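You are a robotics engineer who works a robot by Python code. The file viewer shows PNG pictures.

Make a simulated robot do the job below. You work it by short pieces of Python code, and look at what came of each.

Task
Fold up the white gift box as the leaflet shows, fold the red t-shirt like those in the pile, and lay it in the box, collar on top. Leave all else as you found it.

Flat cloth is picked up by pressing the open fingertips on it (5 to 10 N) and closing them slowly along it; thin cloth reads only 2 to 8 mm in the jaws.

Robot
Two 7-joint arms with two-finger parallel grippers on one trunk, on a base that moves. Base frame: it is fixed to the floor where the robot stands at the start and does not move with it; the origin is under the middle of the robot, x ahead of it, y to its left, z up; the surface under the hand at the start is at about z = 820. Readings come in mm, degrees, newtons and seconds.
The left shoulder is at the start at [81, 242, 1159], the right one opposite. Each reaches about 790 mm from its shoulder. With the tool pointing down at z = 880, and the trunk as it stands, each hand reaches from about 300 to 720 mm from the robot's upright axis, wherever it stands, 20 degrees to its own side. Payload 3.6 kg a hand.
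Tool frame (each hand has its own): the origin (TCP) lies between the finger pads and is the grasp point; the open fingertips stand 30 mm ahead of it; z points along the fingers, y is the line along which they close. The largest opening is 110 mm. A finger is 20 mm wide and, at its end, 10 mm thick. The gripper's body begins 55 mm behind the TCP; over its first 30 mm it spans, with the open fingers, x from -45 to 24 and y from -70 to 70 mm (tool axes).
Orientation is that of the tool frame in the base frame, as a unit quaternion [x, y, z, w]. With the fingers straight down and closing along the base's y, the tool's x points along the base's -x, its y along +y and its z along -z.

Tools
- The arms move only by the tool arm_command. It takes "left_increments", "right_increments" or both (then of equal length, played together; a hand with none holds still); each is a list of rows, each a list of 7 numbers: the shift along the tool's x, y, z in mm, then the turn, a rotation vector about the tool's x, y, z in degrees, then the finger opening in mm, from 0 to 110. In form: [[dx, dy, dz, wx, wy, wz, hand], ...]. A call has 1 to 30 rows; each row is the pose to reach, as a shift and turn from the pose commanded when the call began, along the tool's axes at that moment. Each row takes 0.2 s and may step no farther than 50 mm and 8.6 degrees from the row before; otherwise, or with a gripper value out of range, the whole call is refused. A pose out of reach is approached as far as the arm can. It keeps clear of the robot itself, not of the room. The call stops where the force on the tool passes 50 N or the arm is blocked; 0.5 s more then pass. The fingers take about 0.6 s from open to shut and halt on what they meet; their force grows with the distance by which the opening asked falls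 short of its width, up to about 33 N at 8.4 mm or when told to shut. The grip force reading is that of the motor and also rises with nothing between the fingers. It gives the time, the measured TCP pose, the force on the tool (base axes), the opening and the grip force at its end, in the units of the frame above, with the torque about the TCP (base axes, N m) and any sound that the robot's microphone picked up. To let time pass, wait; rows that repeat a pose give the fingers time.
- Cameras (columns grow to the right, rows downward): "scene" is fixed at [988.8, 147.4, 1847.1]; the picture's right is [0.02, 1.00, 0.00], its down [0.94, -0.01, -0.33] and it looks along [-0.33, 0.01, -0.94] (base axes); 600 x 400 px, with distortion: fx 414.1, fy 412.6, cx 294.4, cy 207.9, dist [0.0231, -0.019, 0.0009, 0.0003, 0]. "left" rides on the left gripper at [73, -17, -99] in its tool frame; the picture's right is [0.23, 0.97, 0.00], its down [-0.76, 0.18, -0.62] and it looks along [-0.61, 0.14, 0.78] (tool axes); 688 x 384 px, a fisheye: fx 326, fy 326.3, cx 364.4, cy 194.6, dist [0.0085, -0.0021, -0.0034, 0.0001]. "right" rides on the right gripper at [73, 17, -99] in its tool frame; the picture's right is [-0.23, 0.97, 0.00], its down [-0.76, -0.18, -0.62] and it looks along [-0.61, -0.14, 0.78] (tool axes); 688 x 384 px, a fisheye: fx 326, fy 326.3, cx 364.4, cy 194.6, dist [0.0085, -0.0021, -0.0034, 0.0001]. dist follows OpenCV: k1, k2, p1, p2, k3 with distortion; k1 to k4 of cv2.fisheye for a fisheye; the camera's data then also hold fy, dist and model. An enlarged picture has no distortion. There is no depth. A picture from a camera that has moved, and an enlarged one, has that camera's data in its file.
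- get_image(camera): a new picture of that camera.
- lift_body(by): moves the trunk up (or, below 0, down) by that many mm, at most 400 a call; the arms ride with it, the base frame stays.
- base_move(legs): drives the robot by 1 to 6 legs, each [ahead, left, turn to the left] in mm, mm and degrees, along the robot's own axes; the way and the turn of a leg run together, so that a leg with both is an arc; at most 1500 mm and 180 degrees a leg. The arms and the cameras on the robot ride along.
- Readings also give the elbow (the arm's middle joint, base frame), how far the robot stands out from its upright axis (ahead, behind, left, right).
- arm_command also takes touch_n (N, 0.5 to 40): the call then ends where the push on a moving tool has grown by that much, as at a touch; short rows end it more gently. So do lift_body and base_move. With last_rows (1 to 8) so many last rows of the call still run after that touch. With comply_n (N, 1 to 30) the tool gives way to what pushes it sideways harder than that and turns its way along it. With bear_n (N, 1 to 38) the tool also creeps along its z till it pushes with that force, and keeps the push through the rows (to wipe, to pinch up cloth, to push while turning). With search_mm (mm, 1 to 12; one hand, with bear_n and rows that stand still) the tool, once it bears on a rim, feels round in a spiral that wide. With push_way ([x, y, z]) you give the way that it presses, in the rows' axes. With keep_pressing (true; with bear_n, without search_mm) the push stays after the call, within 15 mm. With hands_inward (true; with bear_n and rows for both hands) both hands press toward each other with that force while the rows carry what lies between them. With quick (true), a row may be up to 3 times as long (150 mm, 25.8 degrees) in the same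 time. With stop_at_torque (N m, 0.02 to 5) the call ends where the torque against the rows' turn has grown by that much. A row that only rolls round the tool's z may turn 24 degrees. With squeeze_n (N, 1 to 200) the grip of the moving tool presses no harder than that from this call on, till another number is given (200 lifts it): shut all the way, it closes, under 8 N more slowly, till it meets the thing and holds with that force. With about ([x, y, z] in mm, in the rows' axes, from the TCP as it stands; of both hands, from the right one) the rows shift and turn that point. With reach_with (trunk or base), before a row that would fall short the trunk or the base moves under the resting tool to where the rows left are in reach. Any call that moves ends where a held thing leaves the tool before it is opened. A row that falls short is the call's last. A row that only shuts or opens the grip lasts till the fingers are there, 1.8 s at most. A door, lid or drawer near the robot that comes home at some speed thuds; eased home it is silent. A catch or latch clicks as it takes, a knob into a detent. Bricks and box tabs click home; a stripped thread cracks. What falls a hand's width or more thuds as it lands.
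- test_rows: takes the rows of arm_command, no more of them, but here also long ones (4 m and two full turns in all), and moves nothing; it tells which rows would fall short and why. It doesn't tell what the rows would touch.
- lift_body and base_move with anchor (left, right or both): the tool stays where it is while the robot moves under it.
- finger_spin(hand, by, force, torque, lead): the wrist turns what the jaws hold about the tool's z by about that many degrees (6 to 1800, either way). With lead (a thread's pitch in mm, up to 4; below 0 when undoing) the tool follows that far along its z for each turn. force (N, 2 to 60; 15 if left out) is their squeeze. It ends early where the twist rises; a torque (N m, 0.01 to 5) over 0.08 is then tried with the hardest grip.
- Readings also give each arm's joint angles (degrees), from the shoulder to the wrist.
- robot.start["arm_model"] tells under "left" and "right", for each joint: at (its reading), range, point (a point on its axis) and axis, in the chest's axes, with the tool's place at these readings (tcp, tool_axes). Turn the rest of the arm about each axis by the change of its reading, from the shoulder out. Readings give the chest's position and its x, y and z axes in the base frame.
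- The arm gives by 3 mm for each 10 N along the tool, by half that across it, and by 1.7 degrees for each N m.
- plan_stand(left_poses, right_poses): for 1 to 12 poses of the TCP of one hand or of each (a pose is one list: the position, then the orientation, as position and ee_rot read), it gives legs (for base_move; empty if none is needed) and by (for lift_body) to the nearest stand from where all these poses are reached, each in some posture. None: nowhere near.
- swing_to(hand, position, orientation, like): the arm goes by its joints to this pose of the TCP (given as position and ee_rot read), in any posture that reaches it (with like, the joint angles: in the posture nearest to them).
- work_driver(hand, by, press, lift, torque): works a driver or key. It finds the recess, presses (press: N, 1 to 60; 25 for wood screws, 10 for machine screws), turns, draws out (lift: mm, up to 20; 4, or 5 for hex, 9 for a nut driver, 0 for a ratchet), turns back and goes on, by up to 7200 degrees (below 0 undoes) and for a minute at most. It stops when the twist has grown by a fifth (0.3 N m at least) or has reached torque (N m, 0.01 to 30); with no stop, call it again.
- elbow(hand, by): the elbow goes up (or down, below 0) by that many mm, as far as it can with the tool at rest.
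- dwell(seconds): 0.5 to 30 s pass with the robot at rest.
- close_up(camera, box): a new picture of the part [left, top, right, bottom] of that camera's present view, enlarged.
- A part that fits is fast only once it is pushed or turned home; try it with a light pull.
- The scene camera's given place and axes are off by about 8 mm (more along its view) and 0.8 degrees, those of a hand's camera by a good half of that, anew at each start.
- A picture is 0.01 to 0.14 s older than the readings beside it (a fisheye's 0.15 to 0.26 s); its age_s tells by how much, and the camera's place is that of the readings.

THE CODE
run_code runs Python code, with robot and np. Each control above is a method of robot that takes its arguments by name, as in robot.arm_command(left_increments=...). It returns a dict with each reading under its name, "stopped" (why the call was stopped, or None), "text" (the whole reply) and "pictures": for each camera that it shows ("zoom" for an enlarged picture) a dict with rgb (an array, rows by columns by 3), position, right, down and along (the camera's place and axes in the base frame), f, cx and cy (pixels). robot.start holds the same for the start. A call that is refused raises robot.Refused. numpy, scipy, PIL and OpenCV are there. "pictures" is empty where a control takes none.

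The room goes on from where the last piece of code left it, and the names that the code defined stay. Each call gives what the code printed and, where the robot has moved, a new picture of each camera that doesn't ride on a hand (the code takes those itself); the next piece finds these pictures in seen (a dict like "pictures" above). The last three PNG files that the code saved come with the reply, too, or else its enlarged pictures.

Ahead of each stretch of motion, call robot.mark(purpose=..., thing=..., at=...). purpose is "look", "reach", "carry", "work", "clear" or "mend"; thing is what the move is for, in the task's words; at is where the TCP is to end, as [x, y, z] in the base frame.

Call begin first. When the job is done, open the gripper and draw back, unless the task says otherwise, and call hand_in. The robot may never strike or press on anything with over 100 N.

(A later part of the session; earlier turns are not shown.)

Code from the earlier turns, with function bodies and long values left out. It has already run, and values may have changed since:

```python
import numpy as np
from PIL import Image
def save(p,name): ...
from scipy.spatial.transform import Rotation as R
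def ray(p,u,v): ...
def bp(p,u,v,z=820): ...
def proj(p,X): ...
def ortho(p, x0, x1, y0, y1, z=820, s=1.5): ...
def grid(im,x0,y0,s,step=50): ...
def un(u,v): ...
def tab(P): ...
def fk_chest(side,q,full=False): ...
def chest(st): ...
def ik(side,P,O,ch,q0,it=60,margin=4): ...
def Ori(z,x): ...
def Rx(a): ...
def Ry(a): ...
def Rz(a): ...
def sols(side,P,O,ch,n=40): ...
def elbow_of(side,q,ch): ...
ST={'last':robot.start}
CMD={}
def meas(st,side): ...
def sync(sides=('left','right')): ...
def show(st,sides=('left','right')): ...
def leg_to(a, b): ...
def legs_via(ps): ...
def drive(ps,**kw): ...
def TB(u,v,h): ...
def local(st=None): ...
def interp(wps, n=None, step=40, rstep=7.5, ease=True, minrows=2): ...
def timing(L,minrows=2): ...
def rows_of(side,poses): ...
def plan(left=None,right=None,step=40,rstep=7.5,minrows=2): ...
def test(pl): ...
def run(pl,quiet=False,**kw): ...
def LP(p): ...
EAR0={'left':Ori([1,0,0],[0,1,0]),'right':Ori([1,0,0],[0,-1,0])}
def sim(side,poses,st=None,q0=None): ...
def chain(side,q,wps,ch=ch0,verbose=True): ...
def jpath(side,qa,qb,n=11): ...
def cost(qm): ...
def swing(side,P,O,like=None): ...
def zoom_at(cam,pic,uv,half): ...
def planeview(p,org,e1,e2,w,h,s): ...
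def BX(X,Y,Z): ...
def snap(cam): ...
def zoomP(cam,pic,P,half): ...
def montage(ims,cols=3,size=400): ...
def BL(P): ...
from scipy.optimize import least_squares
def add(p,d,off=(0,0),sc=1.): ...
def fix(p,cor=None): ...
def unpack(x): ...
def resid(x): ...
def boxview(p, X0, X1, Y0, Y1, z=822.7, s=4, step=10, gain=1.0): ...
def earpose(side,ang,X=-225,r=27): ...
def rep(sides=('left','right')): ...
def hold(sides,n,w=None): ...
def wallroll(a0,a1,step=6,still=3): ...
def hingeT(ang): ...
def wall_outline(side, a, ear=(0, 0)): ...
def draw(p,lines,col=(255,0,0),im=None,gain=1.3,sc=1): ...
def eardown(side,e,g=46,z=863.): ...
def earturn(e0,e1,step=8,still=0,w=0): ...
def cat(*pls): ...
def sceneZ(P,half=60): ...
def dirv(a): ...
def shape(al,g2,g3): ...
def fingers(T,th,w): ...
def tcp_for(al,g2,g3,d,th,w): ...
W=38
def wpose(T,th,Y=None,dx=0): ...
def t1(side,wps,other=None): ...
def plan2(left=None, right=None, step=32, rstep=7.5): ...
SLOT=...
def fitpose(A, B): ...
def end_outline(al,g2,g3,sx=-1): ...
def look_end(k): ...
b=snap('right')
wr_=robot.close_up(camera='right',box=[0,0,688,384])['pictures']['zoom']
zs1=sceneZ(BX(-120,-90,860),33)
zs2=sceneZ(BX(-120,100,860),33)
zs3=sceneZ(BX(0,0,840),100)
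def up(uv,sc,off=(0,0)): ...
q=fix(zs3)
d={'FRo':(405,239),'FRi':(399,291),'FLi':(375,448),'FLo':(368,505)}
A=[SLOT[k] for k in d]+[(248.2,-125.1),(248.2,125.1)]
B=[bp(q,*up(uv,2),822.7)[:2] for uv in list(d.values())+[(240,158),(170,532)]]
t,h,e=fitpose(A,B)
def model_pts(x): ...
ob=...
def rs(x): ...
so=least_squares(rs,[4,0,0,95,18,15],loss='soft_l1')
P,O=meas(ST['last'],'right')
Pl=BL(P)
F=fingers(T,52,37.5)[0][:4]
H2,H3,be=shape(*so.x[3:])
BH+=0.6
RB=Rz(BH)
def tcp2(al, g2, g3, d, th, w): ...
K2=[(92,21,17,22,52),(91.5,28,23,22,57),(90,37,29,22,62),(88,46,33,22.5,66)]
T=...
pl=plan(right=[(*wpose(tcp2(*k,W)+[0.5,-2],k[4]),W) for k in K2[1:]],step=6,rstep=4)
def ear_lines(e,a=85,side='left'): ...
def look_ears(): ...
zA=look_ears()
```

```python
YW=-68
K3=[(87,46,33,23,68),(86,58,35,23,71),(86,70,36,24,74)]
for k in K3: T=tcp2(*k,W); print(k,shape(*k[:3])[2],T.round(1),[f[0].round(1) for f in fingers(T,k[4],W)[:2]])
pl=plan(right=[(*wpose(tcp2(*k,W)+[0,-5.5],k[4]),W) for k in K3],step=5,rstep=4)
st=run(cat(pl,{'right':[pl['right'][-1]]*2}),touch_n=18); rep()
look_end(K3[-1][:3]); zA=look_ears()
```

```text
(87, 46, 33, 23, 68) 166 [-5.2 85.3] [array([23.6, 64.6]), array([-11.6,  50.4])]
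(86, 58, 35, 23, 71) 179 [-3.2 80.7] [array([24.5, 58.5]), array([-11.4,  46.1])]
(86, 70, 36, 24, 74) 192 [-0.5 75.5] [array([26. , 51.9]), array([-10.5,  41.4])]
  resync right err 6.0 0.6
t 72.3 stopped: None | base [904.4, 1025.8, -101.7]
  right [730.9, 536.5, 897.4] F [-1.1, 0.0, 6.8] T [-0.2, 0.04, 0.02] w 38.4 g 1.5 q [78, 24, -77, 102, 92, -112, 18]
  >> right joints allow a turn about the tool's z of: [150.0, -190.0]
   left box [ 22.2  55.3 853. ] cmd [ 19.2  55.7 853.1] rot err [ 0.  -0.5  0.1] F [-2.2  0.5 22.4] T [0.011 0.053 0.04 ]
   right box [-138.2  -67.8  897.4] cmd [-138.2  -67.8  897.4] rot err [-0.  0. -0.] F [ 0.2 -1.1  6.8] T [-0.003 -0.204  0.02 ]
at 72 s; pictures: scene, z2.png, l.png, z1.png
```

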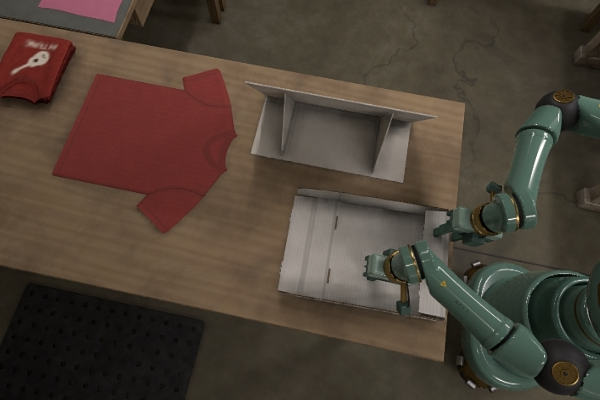

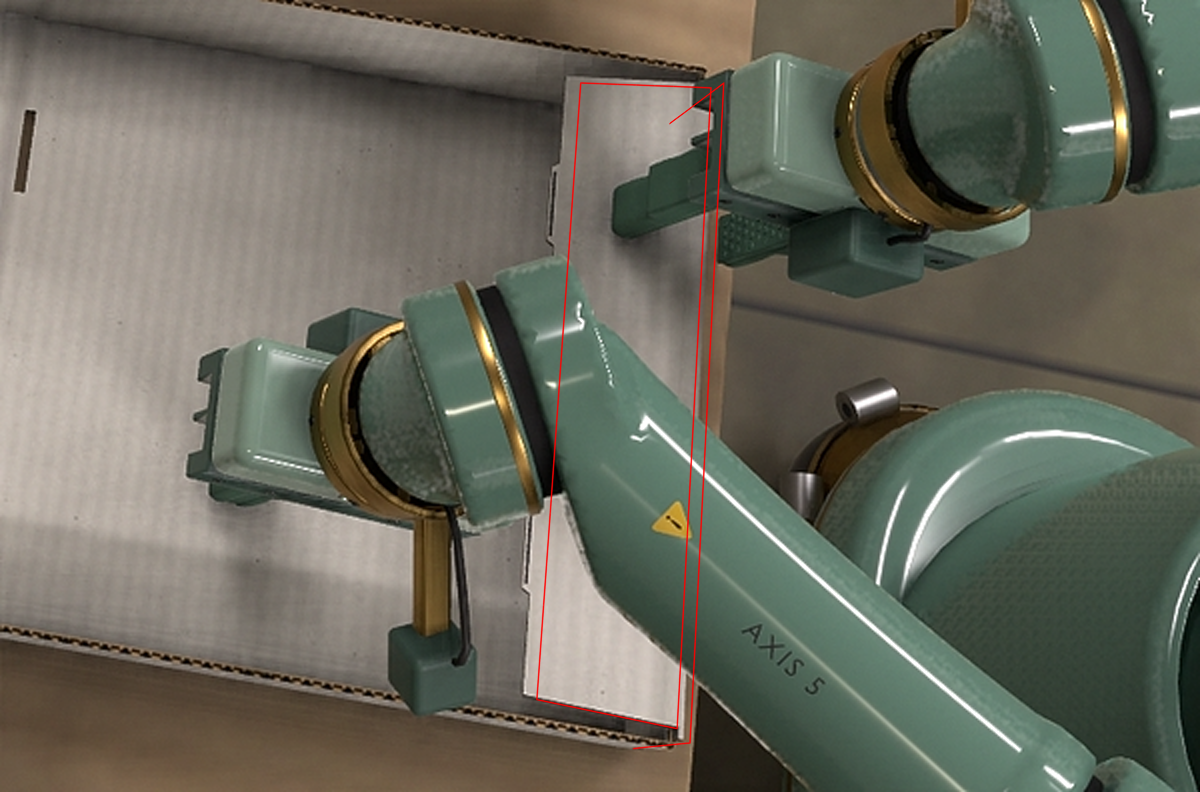

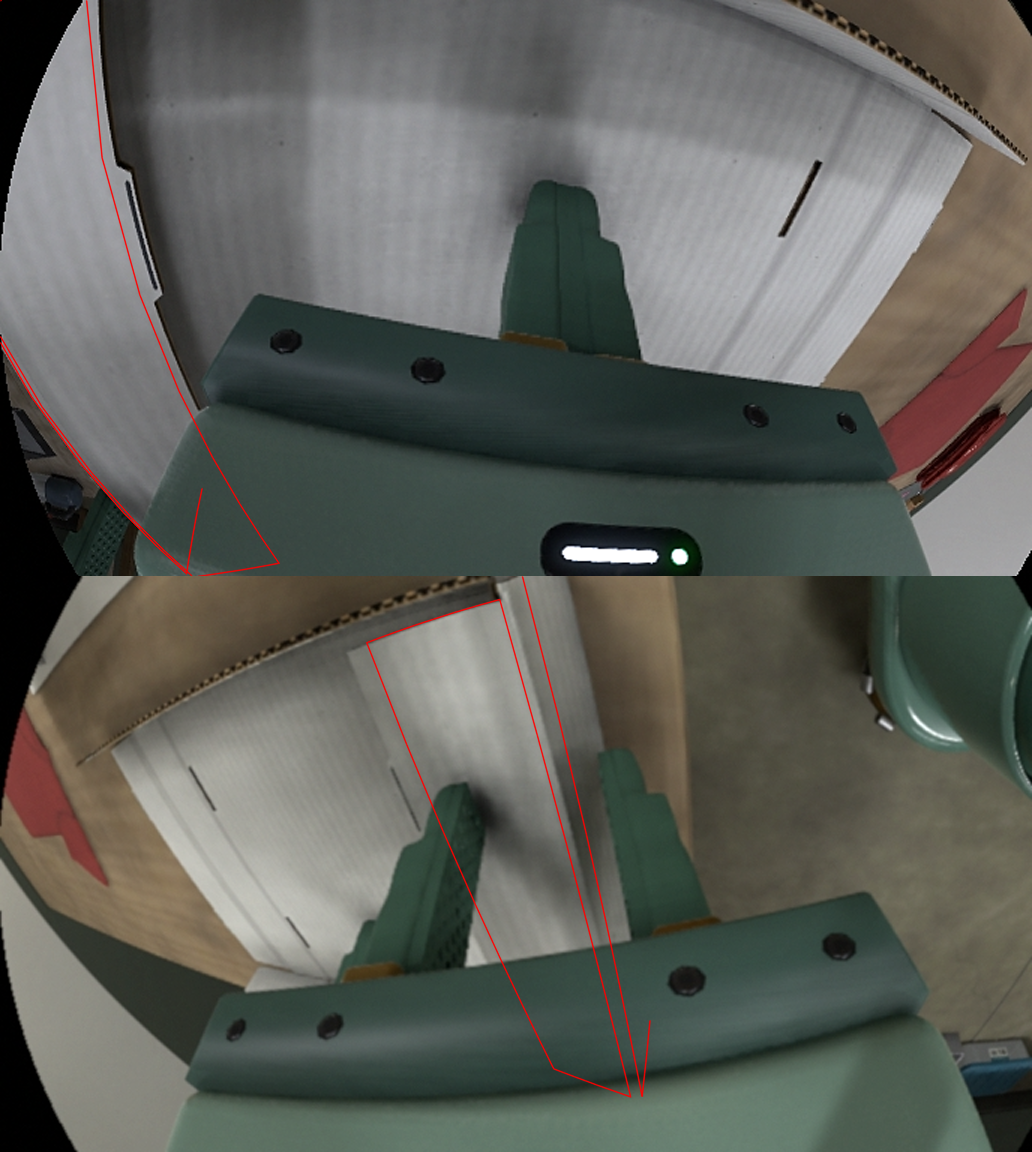

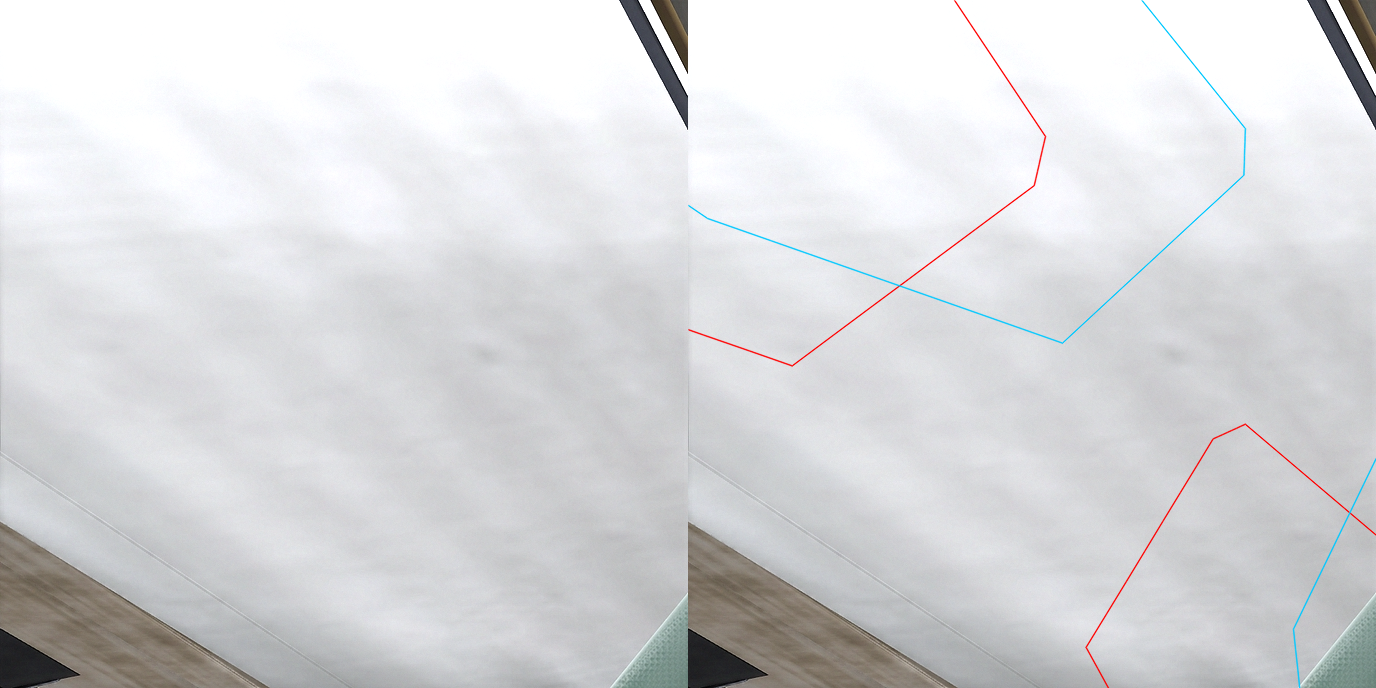

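```python
CMD['right']=list(pl['right'][-1])
def run(pl,quiet=False,**kw):
    n=len(next(iter(pl.values()))); k=int(np.ceil(n/30)); edges=np.round(np.linspace(0,n,k+1)).astype(int)
    for a,b in zip(edges[:-1],edges[1:]):
        st=robot.arm_command(**{s+'_increments':rows_of(s,p[a:b]) for s,p in pl.items()},**kw); ST['last']=st
        bad=bool(st['stopped']) or 'bear_n' in kw or 'comply_n' in kw
        for s,p in pl.items():
            CMD[s]=[np.array(p[b-1][0],float),p[b-1][1],p[b-1][2]]
            P,O=meas(st,s); e=np.linalg.norm(P-CMD[s][0]); er=np.degrees(R.from_matrix(O@CMD[s][1].T).magnitude())
            F=np.linalg.norm(st[s+'_contact_force'])
            if bad or e>5+0.6*F or er>3:
                print('  resync',s,'err',round(e,1),round(er,1)); CMD[s][0]=P; CMD[s][1]=O
        if st['stopped']: break
    if not quiet: show(st,tuple(pl.keys()))
    return st
def front_at(x,z,th,w): return np.array([x,z])-fingers(np.zeros(2),th,w)[0][0]
K4=[(27.5,49,76,35,-5.5),(28,45,79,32,-5),(27,40,83,29,-5),(26.5,35,87,29,-4.5),(24,29,90,26,-4)]
def krows(K): return {'right':[(*wpose(front_at(x,z,th,w)+[0,dz],th),w) for x,z,th,w,dz in K]}
pl=krows(K4); st=run(cat(pl,{'right':[pl['right'][-1]]*2}),touch_n=18); rep()
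look_end((90,90,52))
```

```text
t 73.9 stopped: None | base [904.4, 1025.8, -101.6]
  right [728.4, 523.6, 884.8] F [0.6, -0.2, 11.1] T [-0.1, 0.01, 0.0] w 27.1 g 4.4 q [80, 19, -77, 85, 108, -115, 10]
  >> right joints allow a turn about the tool's z of: [170.0, -190.0]
   left box [ 22.2  55.3 853. ] cmd [ 19.2  55.7 853.1] rot err [-0.1 -0.5  0.2] F [-0.3  1.6 23.2] T [ 0.012 -0.008  0.05 ]
   right box [-125.1  -67.9  884.8] cmd [-127.   -68.   876.4] rot err [ 0.4 -0.5  0.1] F [ 0.1  0.6 11.1] T [ 0.008 -0.1    0.   ]
at 74 s; pictures: scene, z2.png, l.png
```

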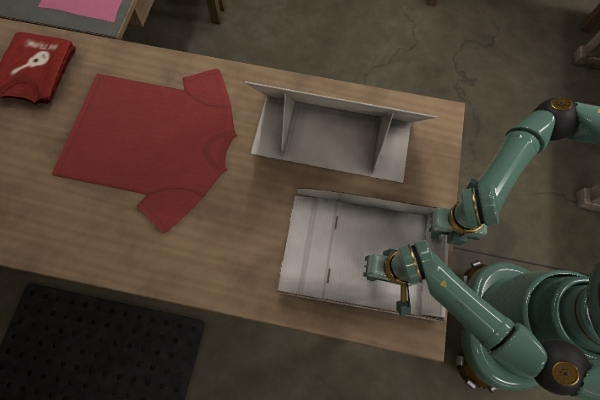

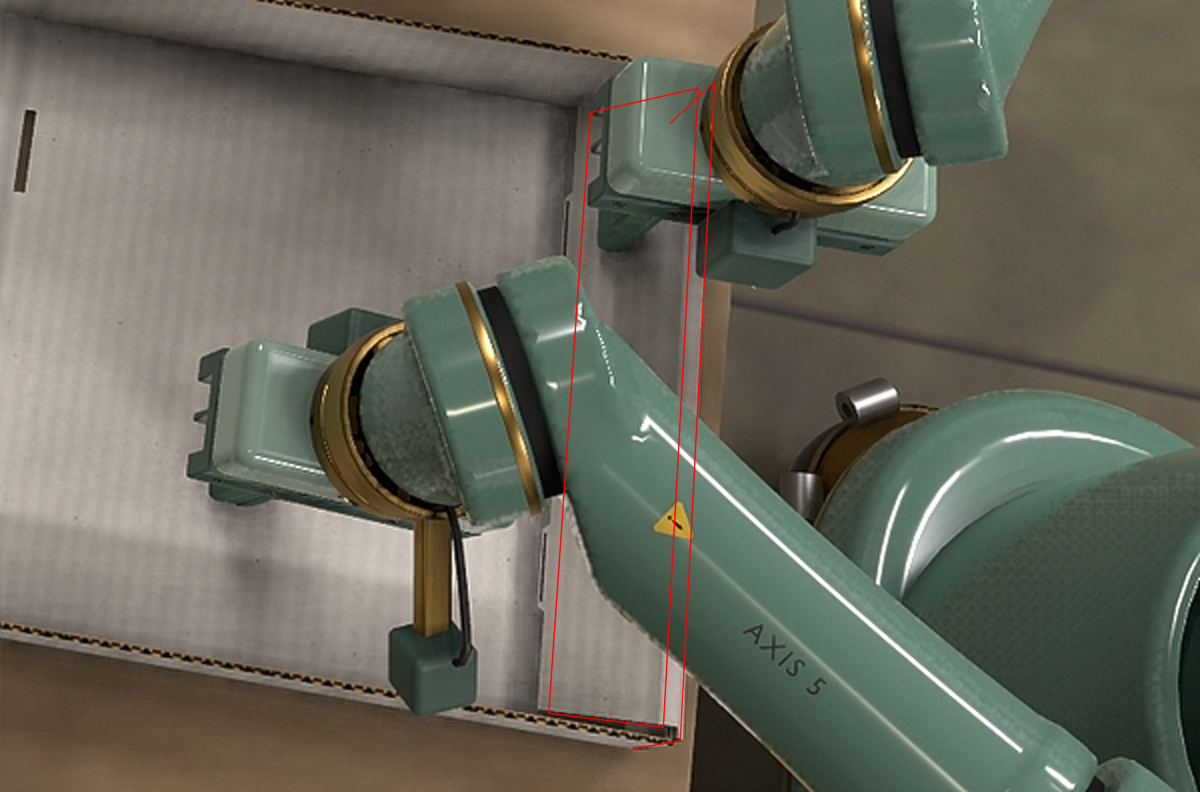

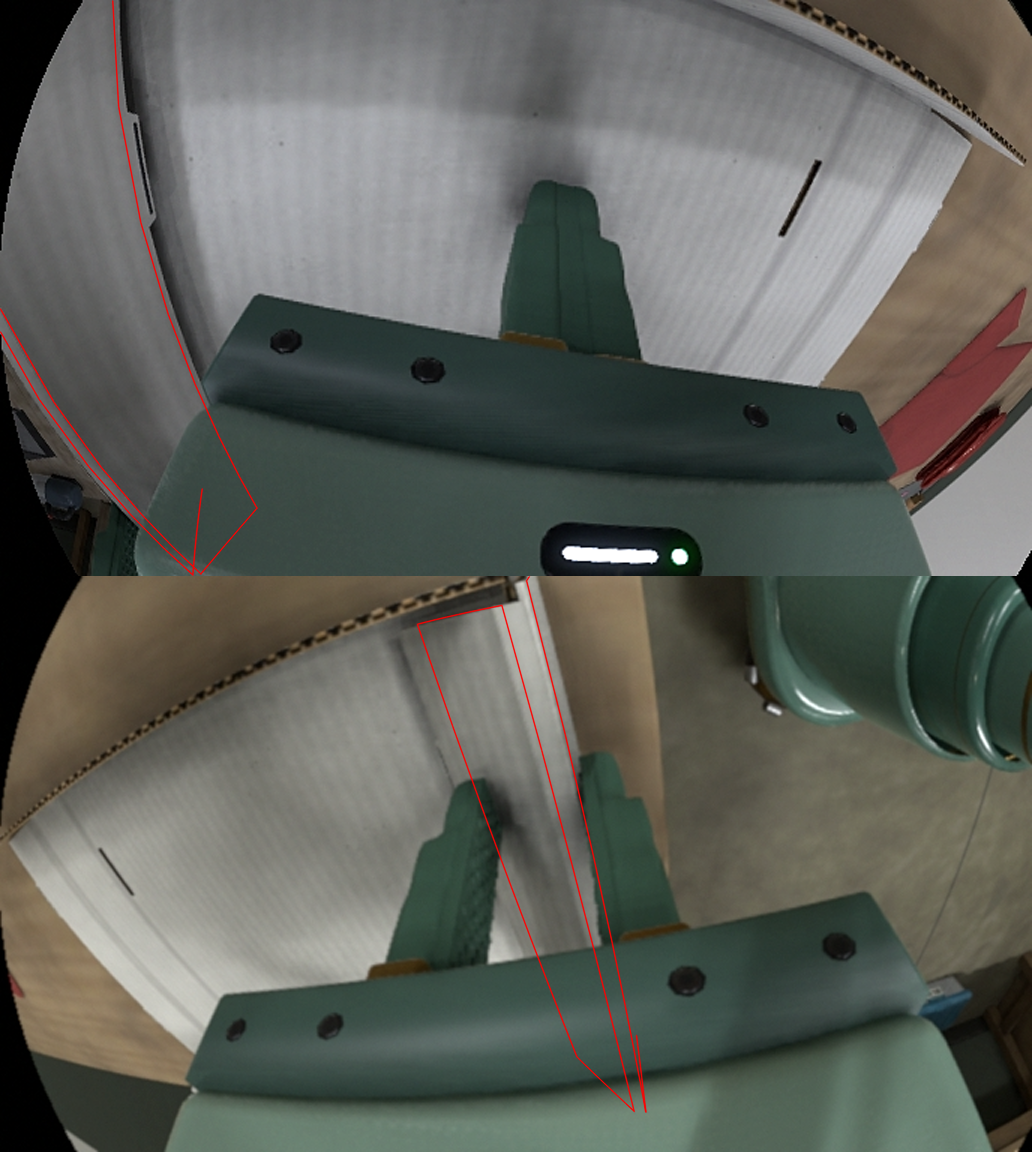

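```python
rows=[(*wpose((w/2-1.5 if w>9 else 3.6,z),90),w) for w,z in [(22,54),(18,53),(14,52),(10,52),(6,52),(0,52),(0,52),(0,52)]]
st=run({'right':rows},touch_n=25); rep(); print(st['text'][-300:])
look_end((90,90,90))
a=snap('left'); zA=zoomP('left',a,BX(-131,70,825),30); Image.fromarray(draw(zA,[],gain=1.8)).save('z1.png')
```

```text
t 75.7 stopped: None | base [904.5, 1025.7, -101.6]
  right [729.8, 529.7, 882.2] F [-1.7, -3.8, 14.1] T [-0.27, 0.07, 0.03] w 17.1 g 28.9 q [79, 20, -77, 87, 108, -115, 11]
  >> right joints allow a turn about the tool's z of: [170.0, -190.0]
   left box [ 22.2  55.3 853. ] cmd [ 19.2  55.7 853.1] rot err [-0.1 -0.5  0.2] F [-0.6  1.6 22.4] T [ 0.016  0.023 -0.04 ]
   right box [-131.3  -67.7  882.2] cmd [-134.4  -68.   873.4] rot err [ 0.3 -1.  -0.1] F [ 4.  -1.  14.1] T [-0.02  -0.278  0.03 ]
the tool's z of: [170.0, -190.0]
trunk travel left (down, up): [-275.0, 488.0]
robot x, y, heading: [904.5, 1025.7, -101.6]
stands out: [712.0, 302.0, 298.0, 391.0]
chest position: [894.4, 966.2, 1163.7]
chest axes: [[-0.1973, -0.9659, -0.1679], [0.9798, -0.2002, 0.0001], [-0.0337, -0.1645, 0.9858]]
at 76 s; pictures: scene, z2.png, l.png, z1.png
```

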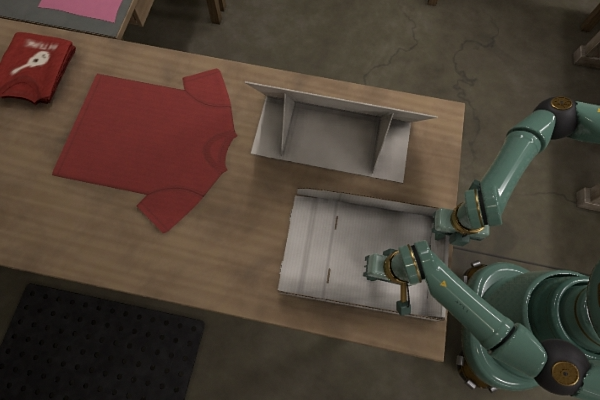

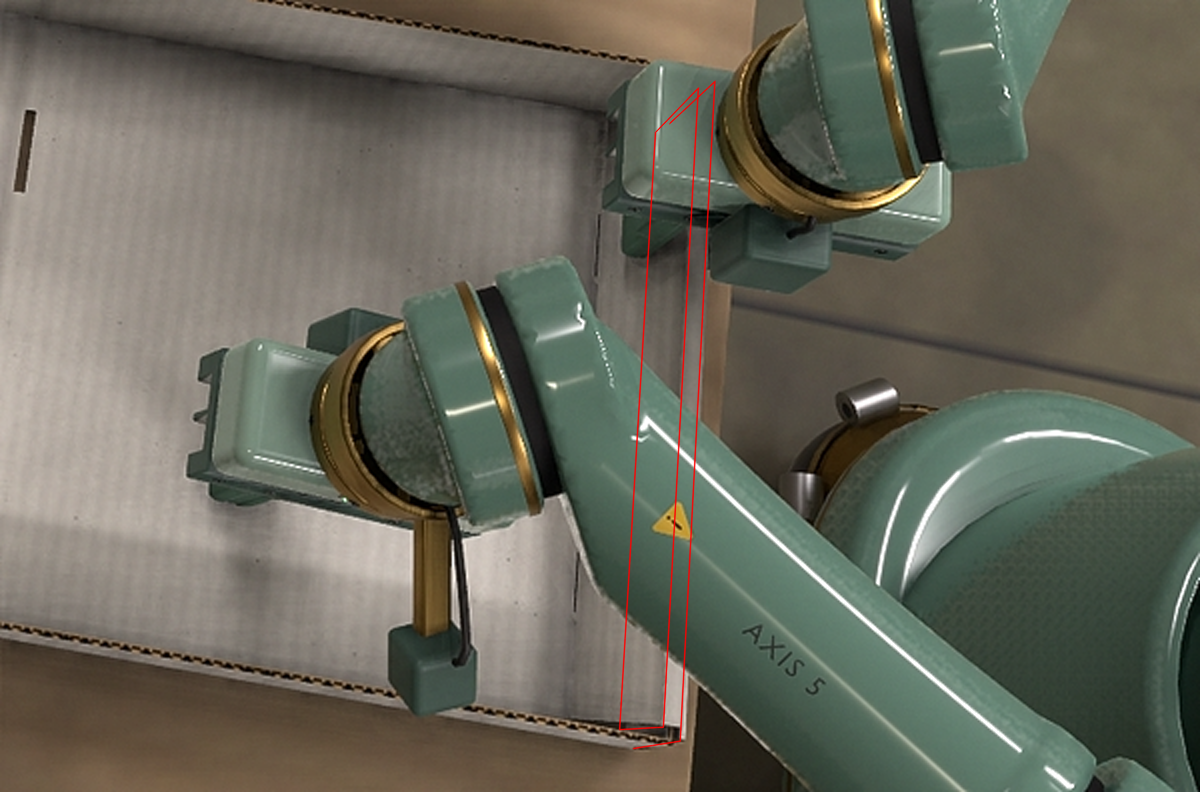

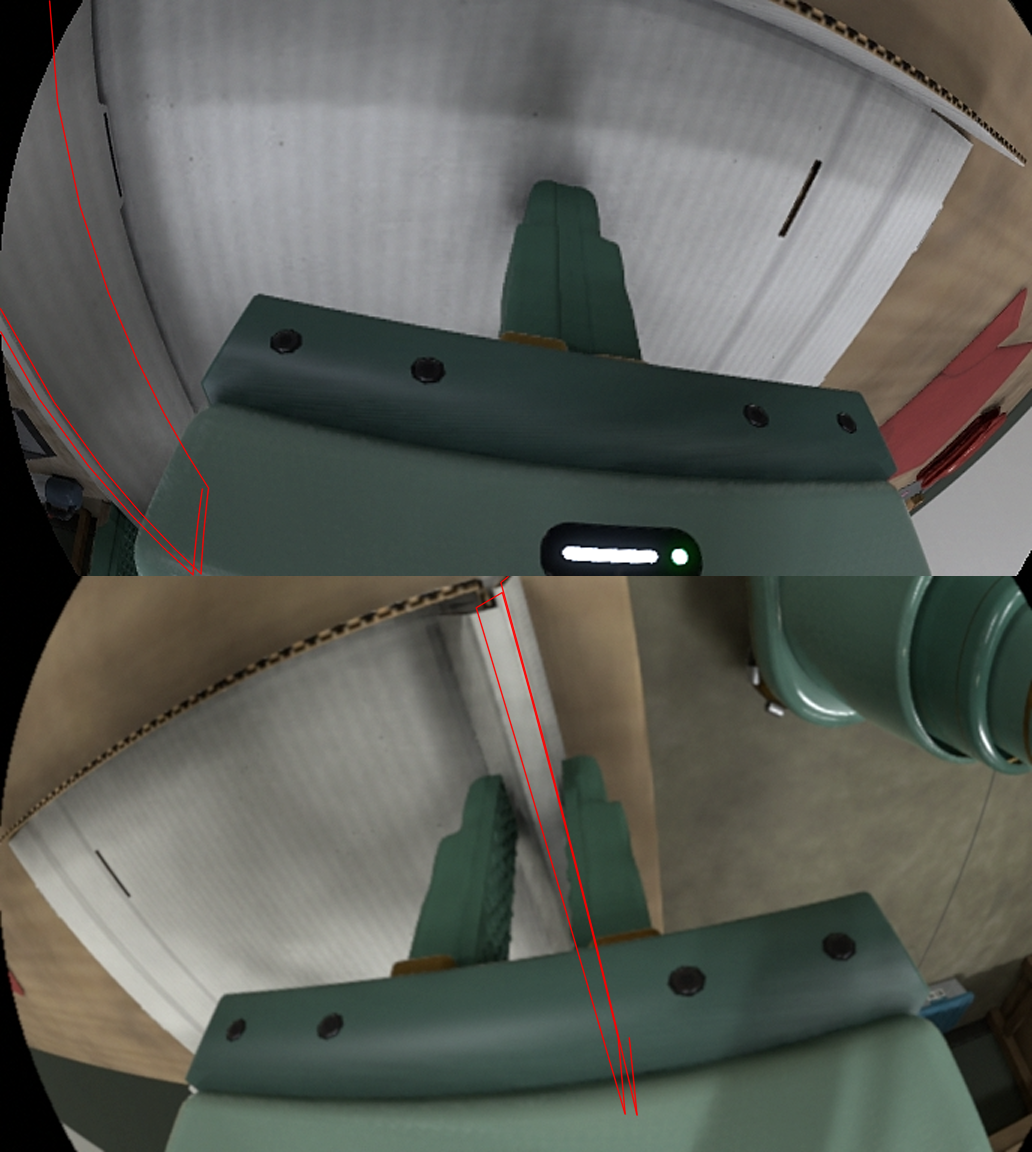

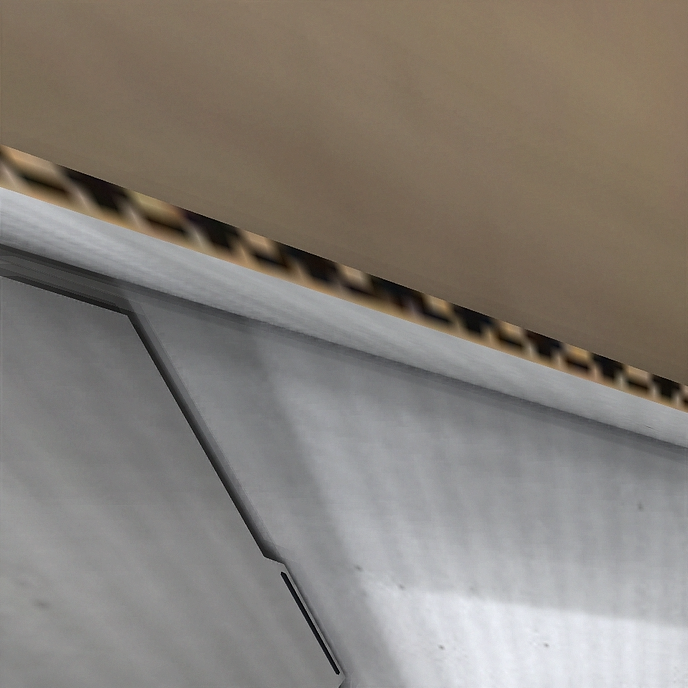

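```python
rows=[(*wpose((5.0,z),90),0) for z in (55,58,61,62.5,62.5,62.5,62.5)]
st=run({'right':rows}); rep()
a=snap('left'); zA=zoomP('left',a,BX(-120,55,828),26); Image.fromarray(draw(zA,[],gain=1.8)).save('z1.png')
b=snap('right'); zB=zoomP('right',b,BX(-130,-105,850),70); Image.fromarray(draw(zB,[],gain=1.3)).save('z2.png')
```

```text
t 77.2 stopped: None | base [904.5, 1025.7, -101.6]
  right [729.8, 529.8, 882.2] F [-0.1, -0.9, -5.9] T [-0.52, 0.0, 0.0] w 17.0 g 28.5 q [79, 20, -77, 87, 108, -115, 11]
  >> right joints allow a turn about the tool's z of: [170.0, -190.0]
   left box [ 22.2  55.3 853. ] cmd [ 19.2  55.7 853.1] rot err [-0.1 -0.5  0.1] F [-0.6  1.4 22.8] T [0.079 0.015 0.02 ]
   right box [-131.4  -67.7  882.2] cmd [-133.   -68.   883.9] rot err [ 0.3 -0.9 -0.1] F [ 0.9  0.1 -5.9] T [ 0.094 -0.511  0.   ]
at 77 s; pictures: scene, z1.png, z2.png
```

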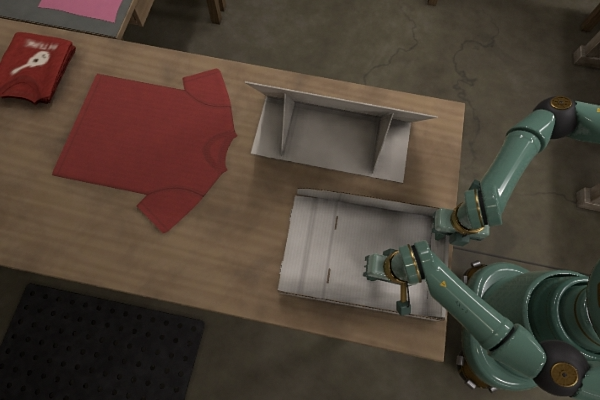

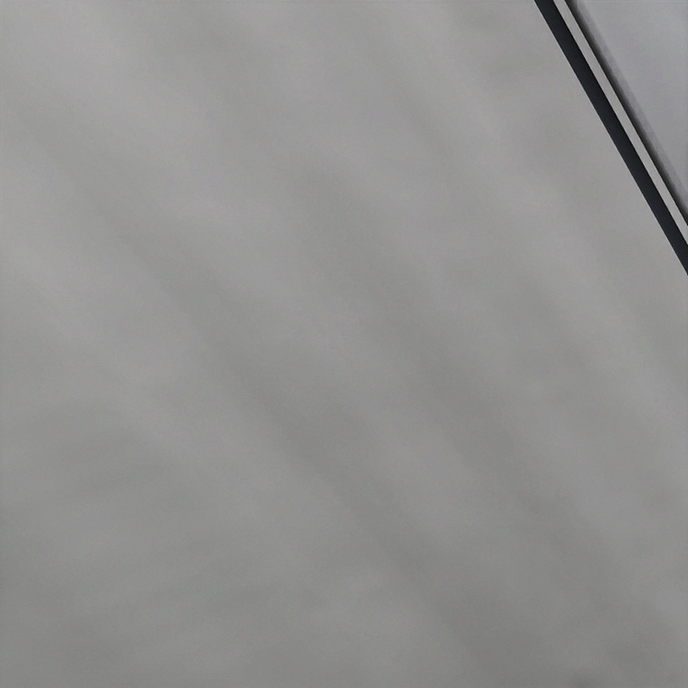

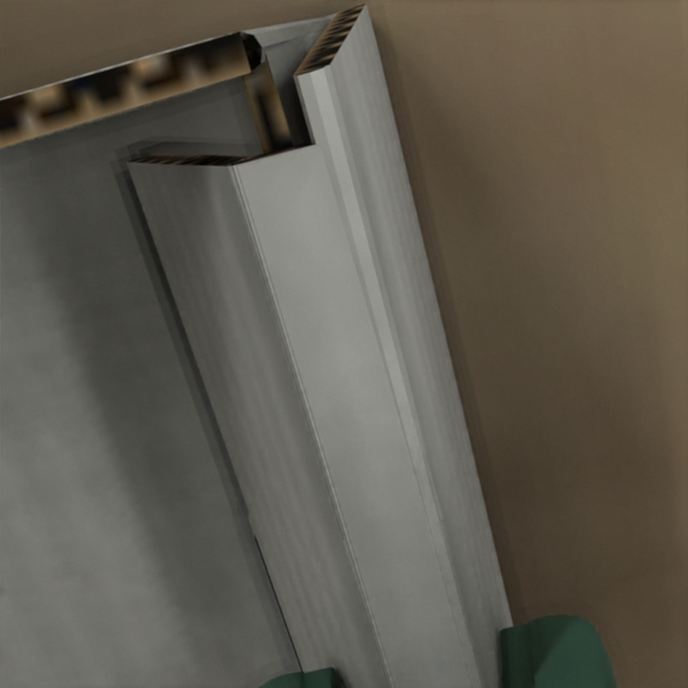

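```python
def tabzoom():
    a=snap('left'); z=zoomP('left',a,BX(-118,70,824),22); return z
tz0=tabzoom()
rows=[(*wpose((x,z),90),w) for x,z,w in [(8.5,60,21),(10.5,55,25),(11.5,49,25),(11.5,44,25),(11.5,40,25),(11.5,39,25),(11.5,39,25)]]
st=run({'right':rows},touch_n=25); rep(['right'])
tz1=tabzoom(); Image.fromarray(np.hstack([draw(tz0,[],gain=1.7),draw(tz1,[],gain=1.7)])).save('z1.png')
b=snap('right'); zB=zoomP('right',b,BX(-125,-85,840),70); Image.fromarray(draw(zB,[],gain=1.3)).save('z2.png')
```

```text
t 79.0 stopped: None | base [904.5, 1025.7, -101.6]
  right [730.1, 523.9, 862.7] F [0.9, 1.4, 3.7] T [-0.01, -0.06, -0.02] w 26.4 g 4.1 q [78, 19, -77, 83, 106, -113, 7]
  >> right joints allow a turn about the tool's z of: [170.0, -180.0]
   right box [-125.7  -66.3  862.7] cmd [-126.5  -68.   860.4] rot err [0.3 0.  0.4] F [-1.5  0.6  3.7] T [ 0.061  0.001 -0.02 ]
at 79 s; pictures: scene, z1.png, z2.png
```

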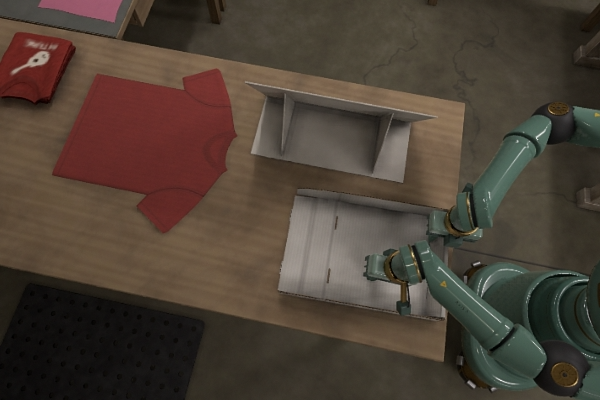

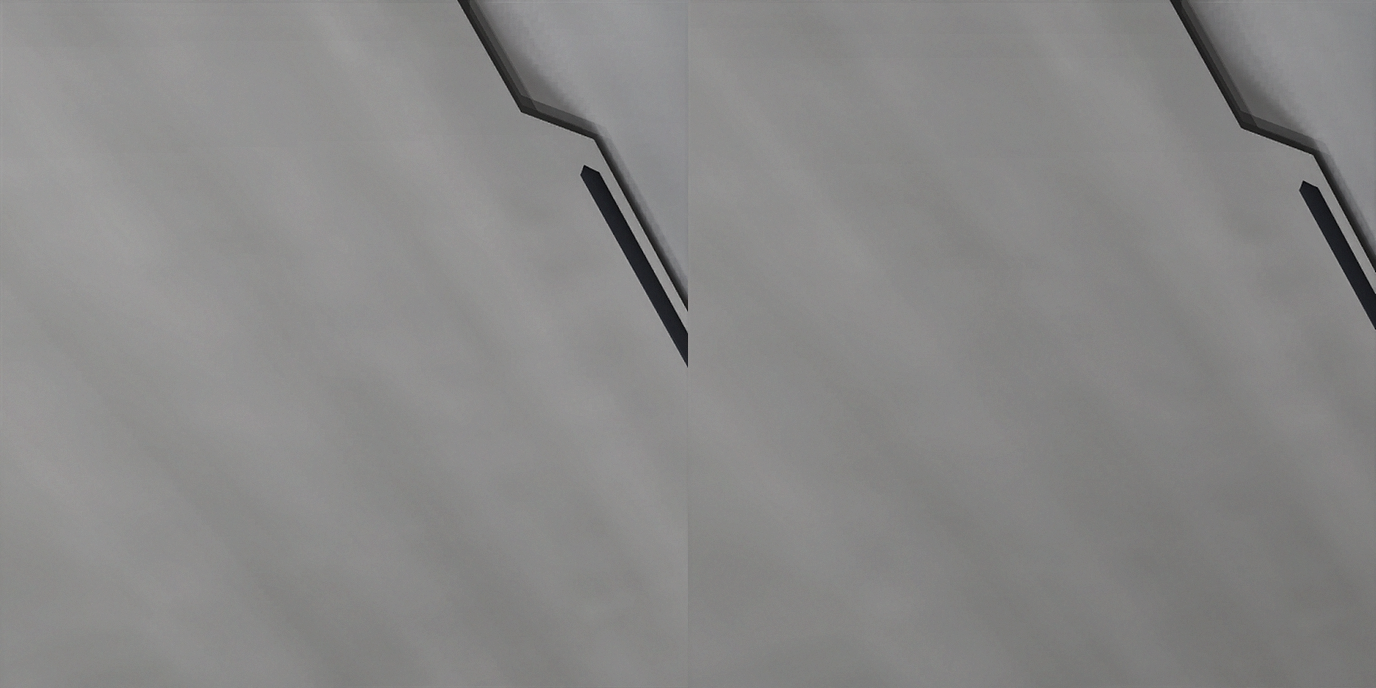

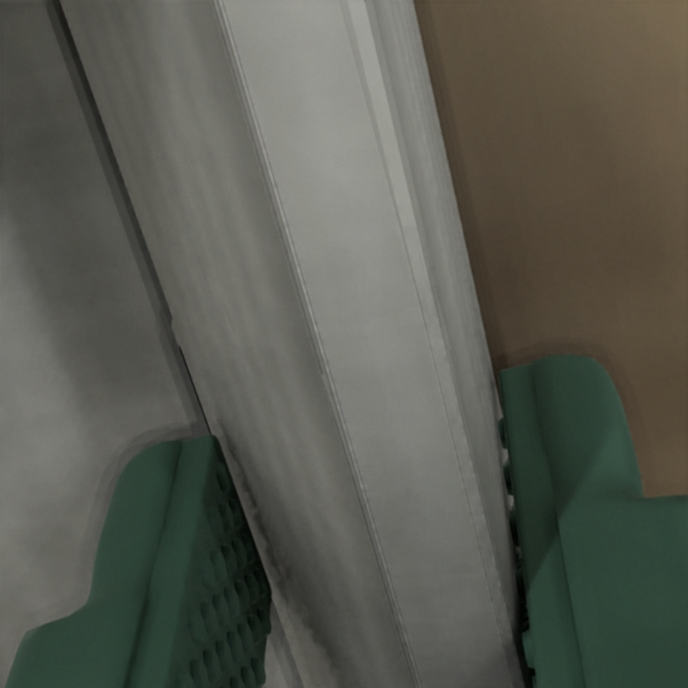

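```python
rows=[(*wpose((x,z),90),w) for x,z,w in [(10.5,40,20),(9,40.5,15),(7,40.5,10),(5,40.5,5),(4,40.5,0),(4,40.5,0),(4,40.5,0),(4,40.5,0)]]
st=run({'right':rows},touch_n=25); rep()
a=snap('left'); tz2=zoomP('left',a,BX(-122,60,830),30); Image.fromarray(draw(tz2,[],gain=1.7)).save('z1.png')
b=snap('right'); zB=zoomP('right',b,BX(-130,-100,845),70); Image.fromarray(draw(zB,[],gain=1.3)).save('z2.png')
Image.fromarray(draw(sceneZ(BX(-110,0,850),65),[],sc=2)).save('z3.png')
```

```text
t 81.1 stopped: None | base [904.5, 1025.8, -101.6]
  right [729.9, 528.6, 863.1] F [1.4, -7.0, 0.3] T [-0.72, -0.14, 0.19] w 20.0 g 29.7 q [77, 20, -77, 86, 104, -112, 9]
  >> right joints allow a turn about the tool's z of: [170.0, -190.0]
   left box [ 22.2  55.3 853. ] cmd [ 19.2  55.7 853.1] rot err [-0.1 -0.5  0.1] F [ 0.3  1.7 24. ] T [-0.001 -0.051  0.01 ]
   right box [-130.3  -67.4  863.1] cmd [-134.   -68.   861.9] rot err [ 0.3 -1.7  0.1] F [6.6 2.6 0.3] T [ 0.269 -0.683  0.19 ]
at 81 s; pictures: scene, z1.png, z2.png, z3.png
```

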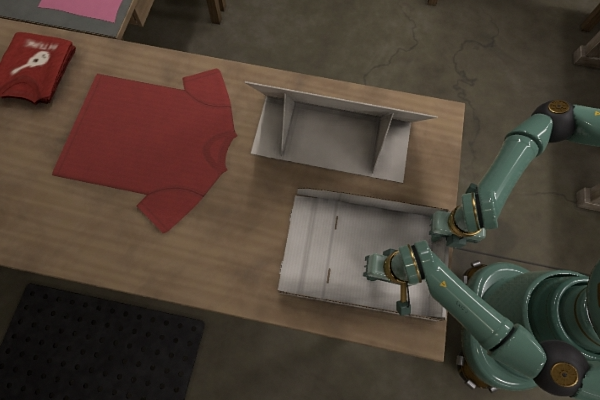

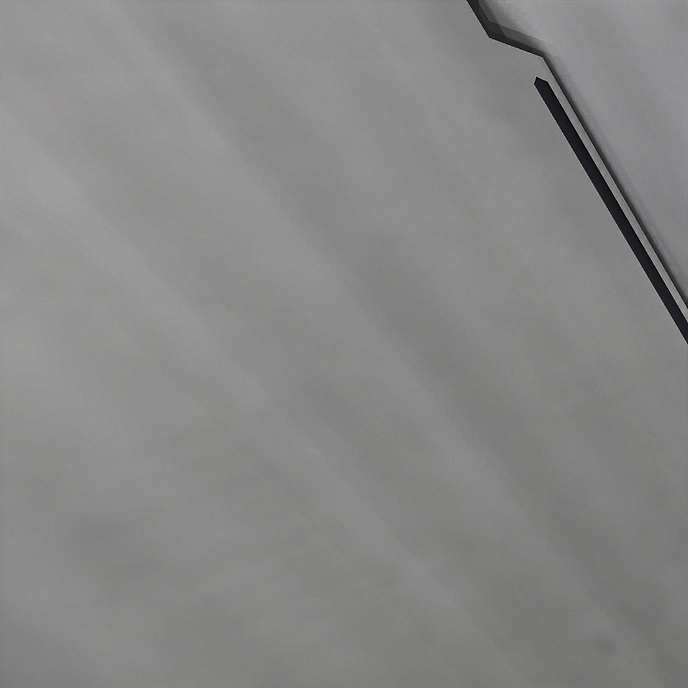

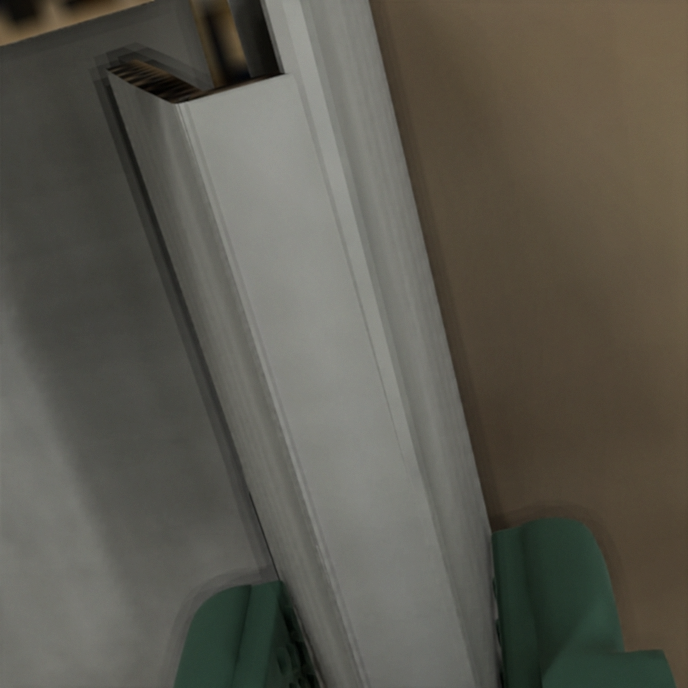

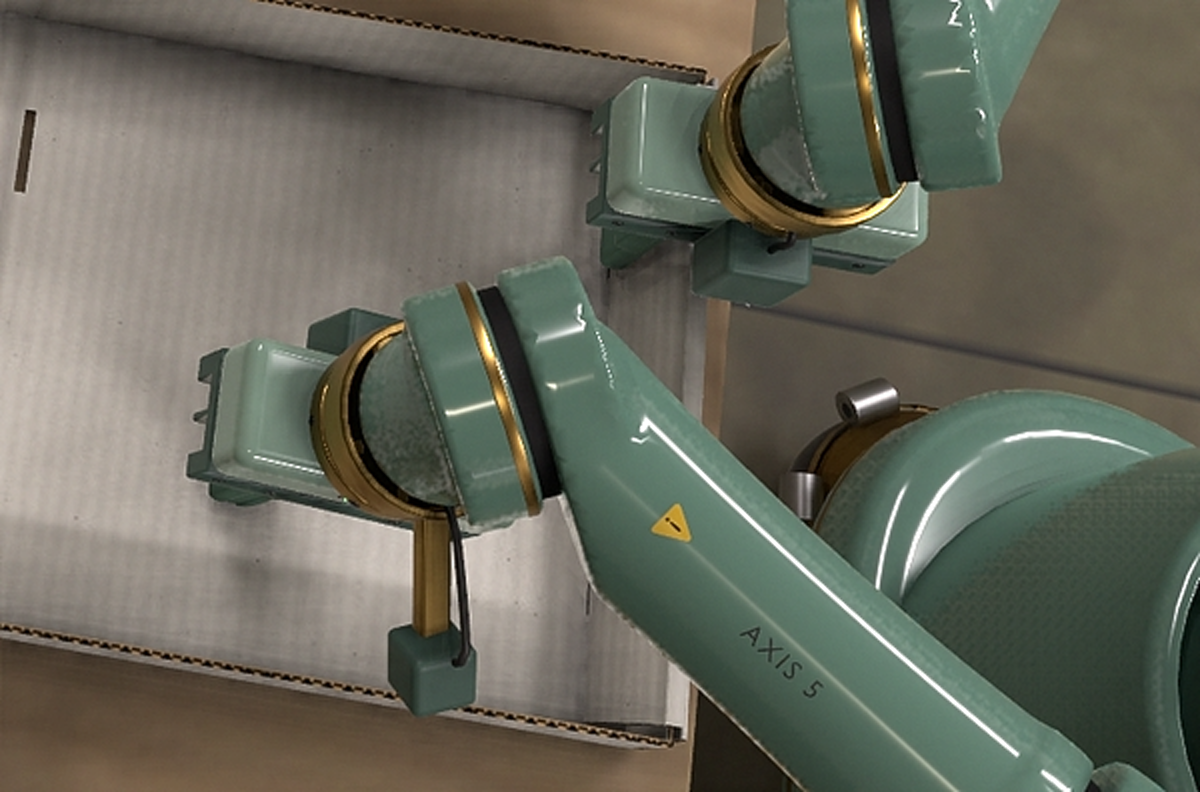

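```python
def rear_at(x,z,th,w): return np.array([x,z])-fingers(np.zeros(2),th,w)[1][0]
rows=[(*wpose(rear_at(-3.5,11.5,th,w),th),0) for th,w in [(88,19),(86,18),(84,17),(83,16),(83,16),(83,16),(83,16)]]
st=run({'right':rows},touch_n=25); rep()
b=snap('right'); zB=zoomP('right',b,BX(-130,-100,845),70); Image.fromarray(draw(zB,[],gain=1.3)).save('z2.png')
```

```text
t 82.7 stopped: None | base [904.5, 1025.7, -101.6]
  right [731.4, 533.5, 864.1] F [1.2, -7.5, -1.0] T [-0.2, 0.04, 0.02] w 17.2 g 33.2 q [76, 22, -78, 93, 97, -110, 12]
  >> right joints allow a turn about the tool's z of: [160.0, -180.0]
   left box [ 22.1  55.1 853. ] cmd [ 19.2  55.7 853.1] rot err [-0.1 -0.4  0.1] F [-1.8  1.2 23.7] T [0.003 0.041 0.02 ]
   right box [-135.4  -66.8  864.1] cmd [-137.2  -68.   863.7] rot err [ 0.1 -0.4 -0.1] F [ 7.2  2.5 -1. ] T [-0.003 -0.204  0.02 ]
at 83 s; pictures: scene, z2.png
```

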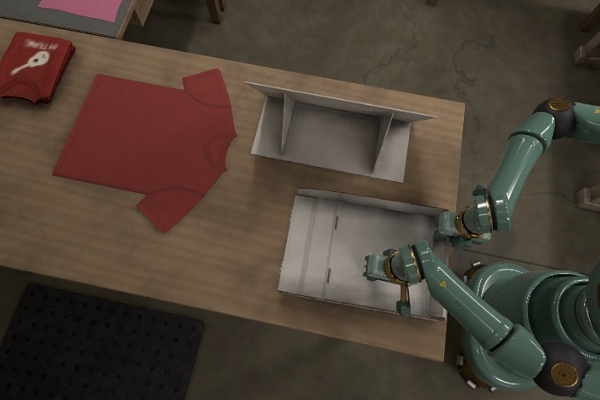

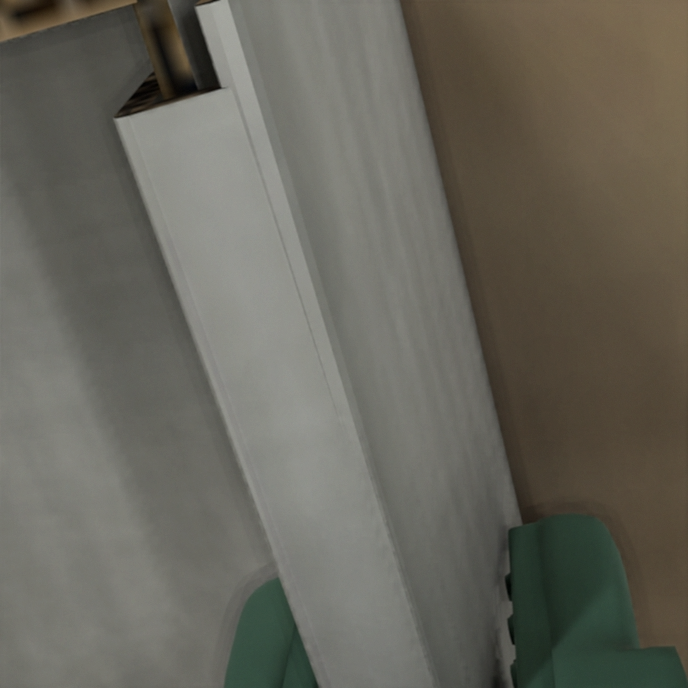

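```python
def lpose(T,th,Y=68): return BX(-138+T[0],Y,821.4+T[1]),RB@Ry(th)@EAR0['left']
wl=[(BX(15,58,880),RB@Ry(78)@EAR0['left'],0),(BX(-70,66,922),RB@Ry(85)@EAR0['left'],20),(*lpose((8,98),90),36),(*lpose((7,75),90),36),(*lpose((7,40),90),36)]
pl=plan(left=wl,step=25); r=test(pl)
if 'every row' in r['text']:
    robot.mark(purpose='reach',thing='white gift box (end wall, left tab)',at=lpose((7,40),90)[0].round().tolist())
    n=len(pl['left']); st=run({'left':pl['left'][:n-3]},quiet=True); rep()
    a=snap('left'); zA=zoomP('left',a,BX(-130,85,850),80); Image.fromarray(draw(zA,end_outline(90,90,79),gain=1.4)).save('z1.png')
    rest={'left':pl['left'][n-3:]}
```

```text
11 rows: every row is in reach
  resync left err 10.0 0.3
   left box [-125.8   66.5  909.8] cmd [-125.8   66.5  909.8] rot err [ 0. -0. -0.] F [-0.6  0.6  0.2] T [-0.013  0.018 -0.01 ]
   right box [-136.   -67.   864.3] cmd [-137.2  -68.   863.7] rot err [ 0.3 -0.2  0.3] F [-0.2 -0.   3.5] T [-0.019 -0.227  0.09 ]
at 85 s; pictures: scene, z1.png
```

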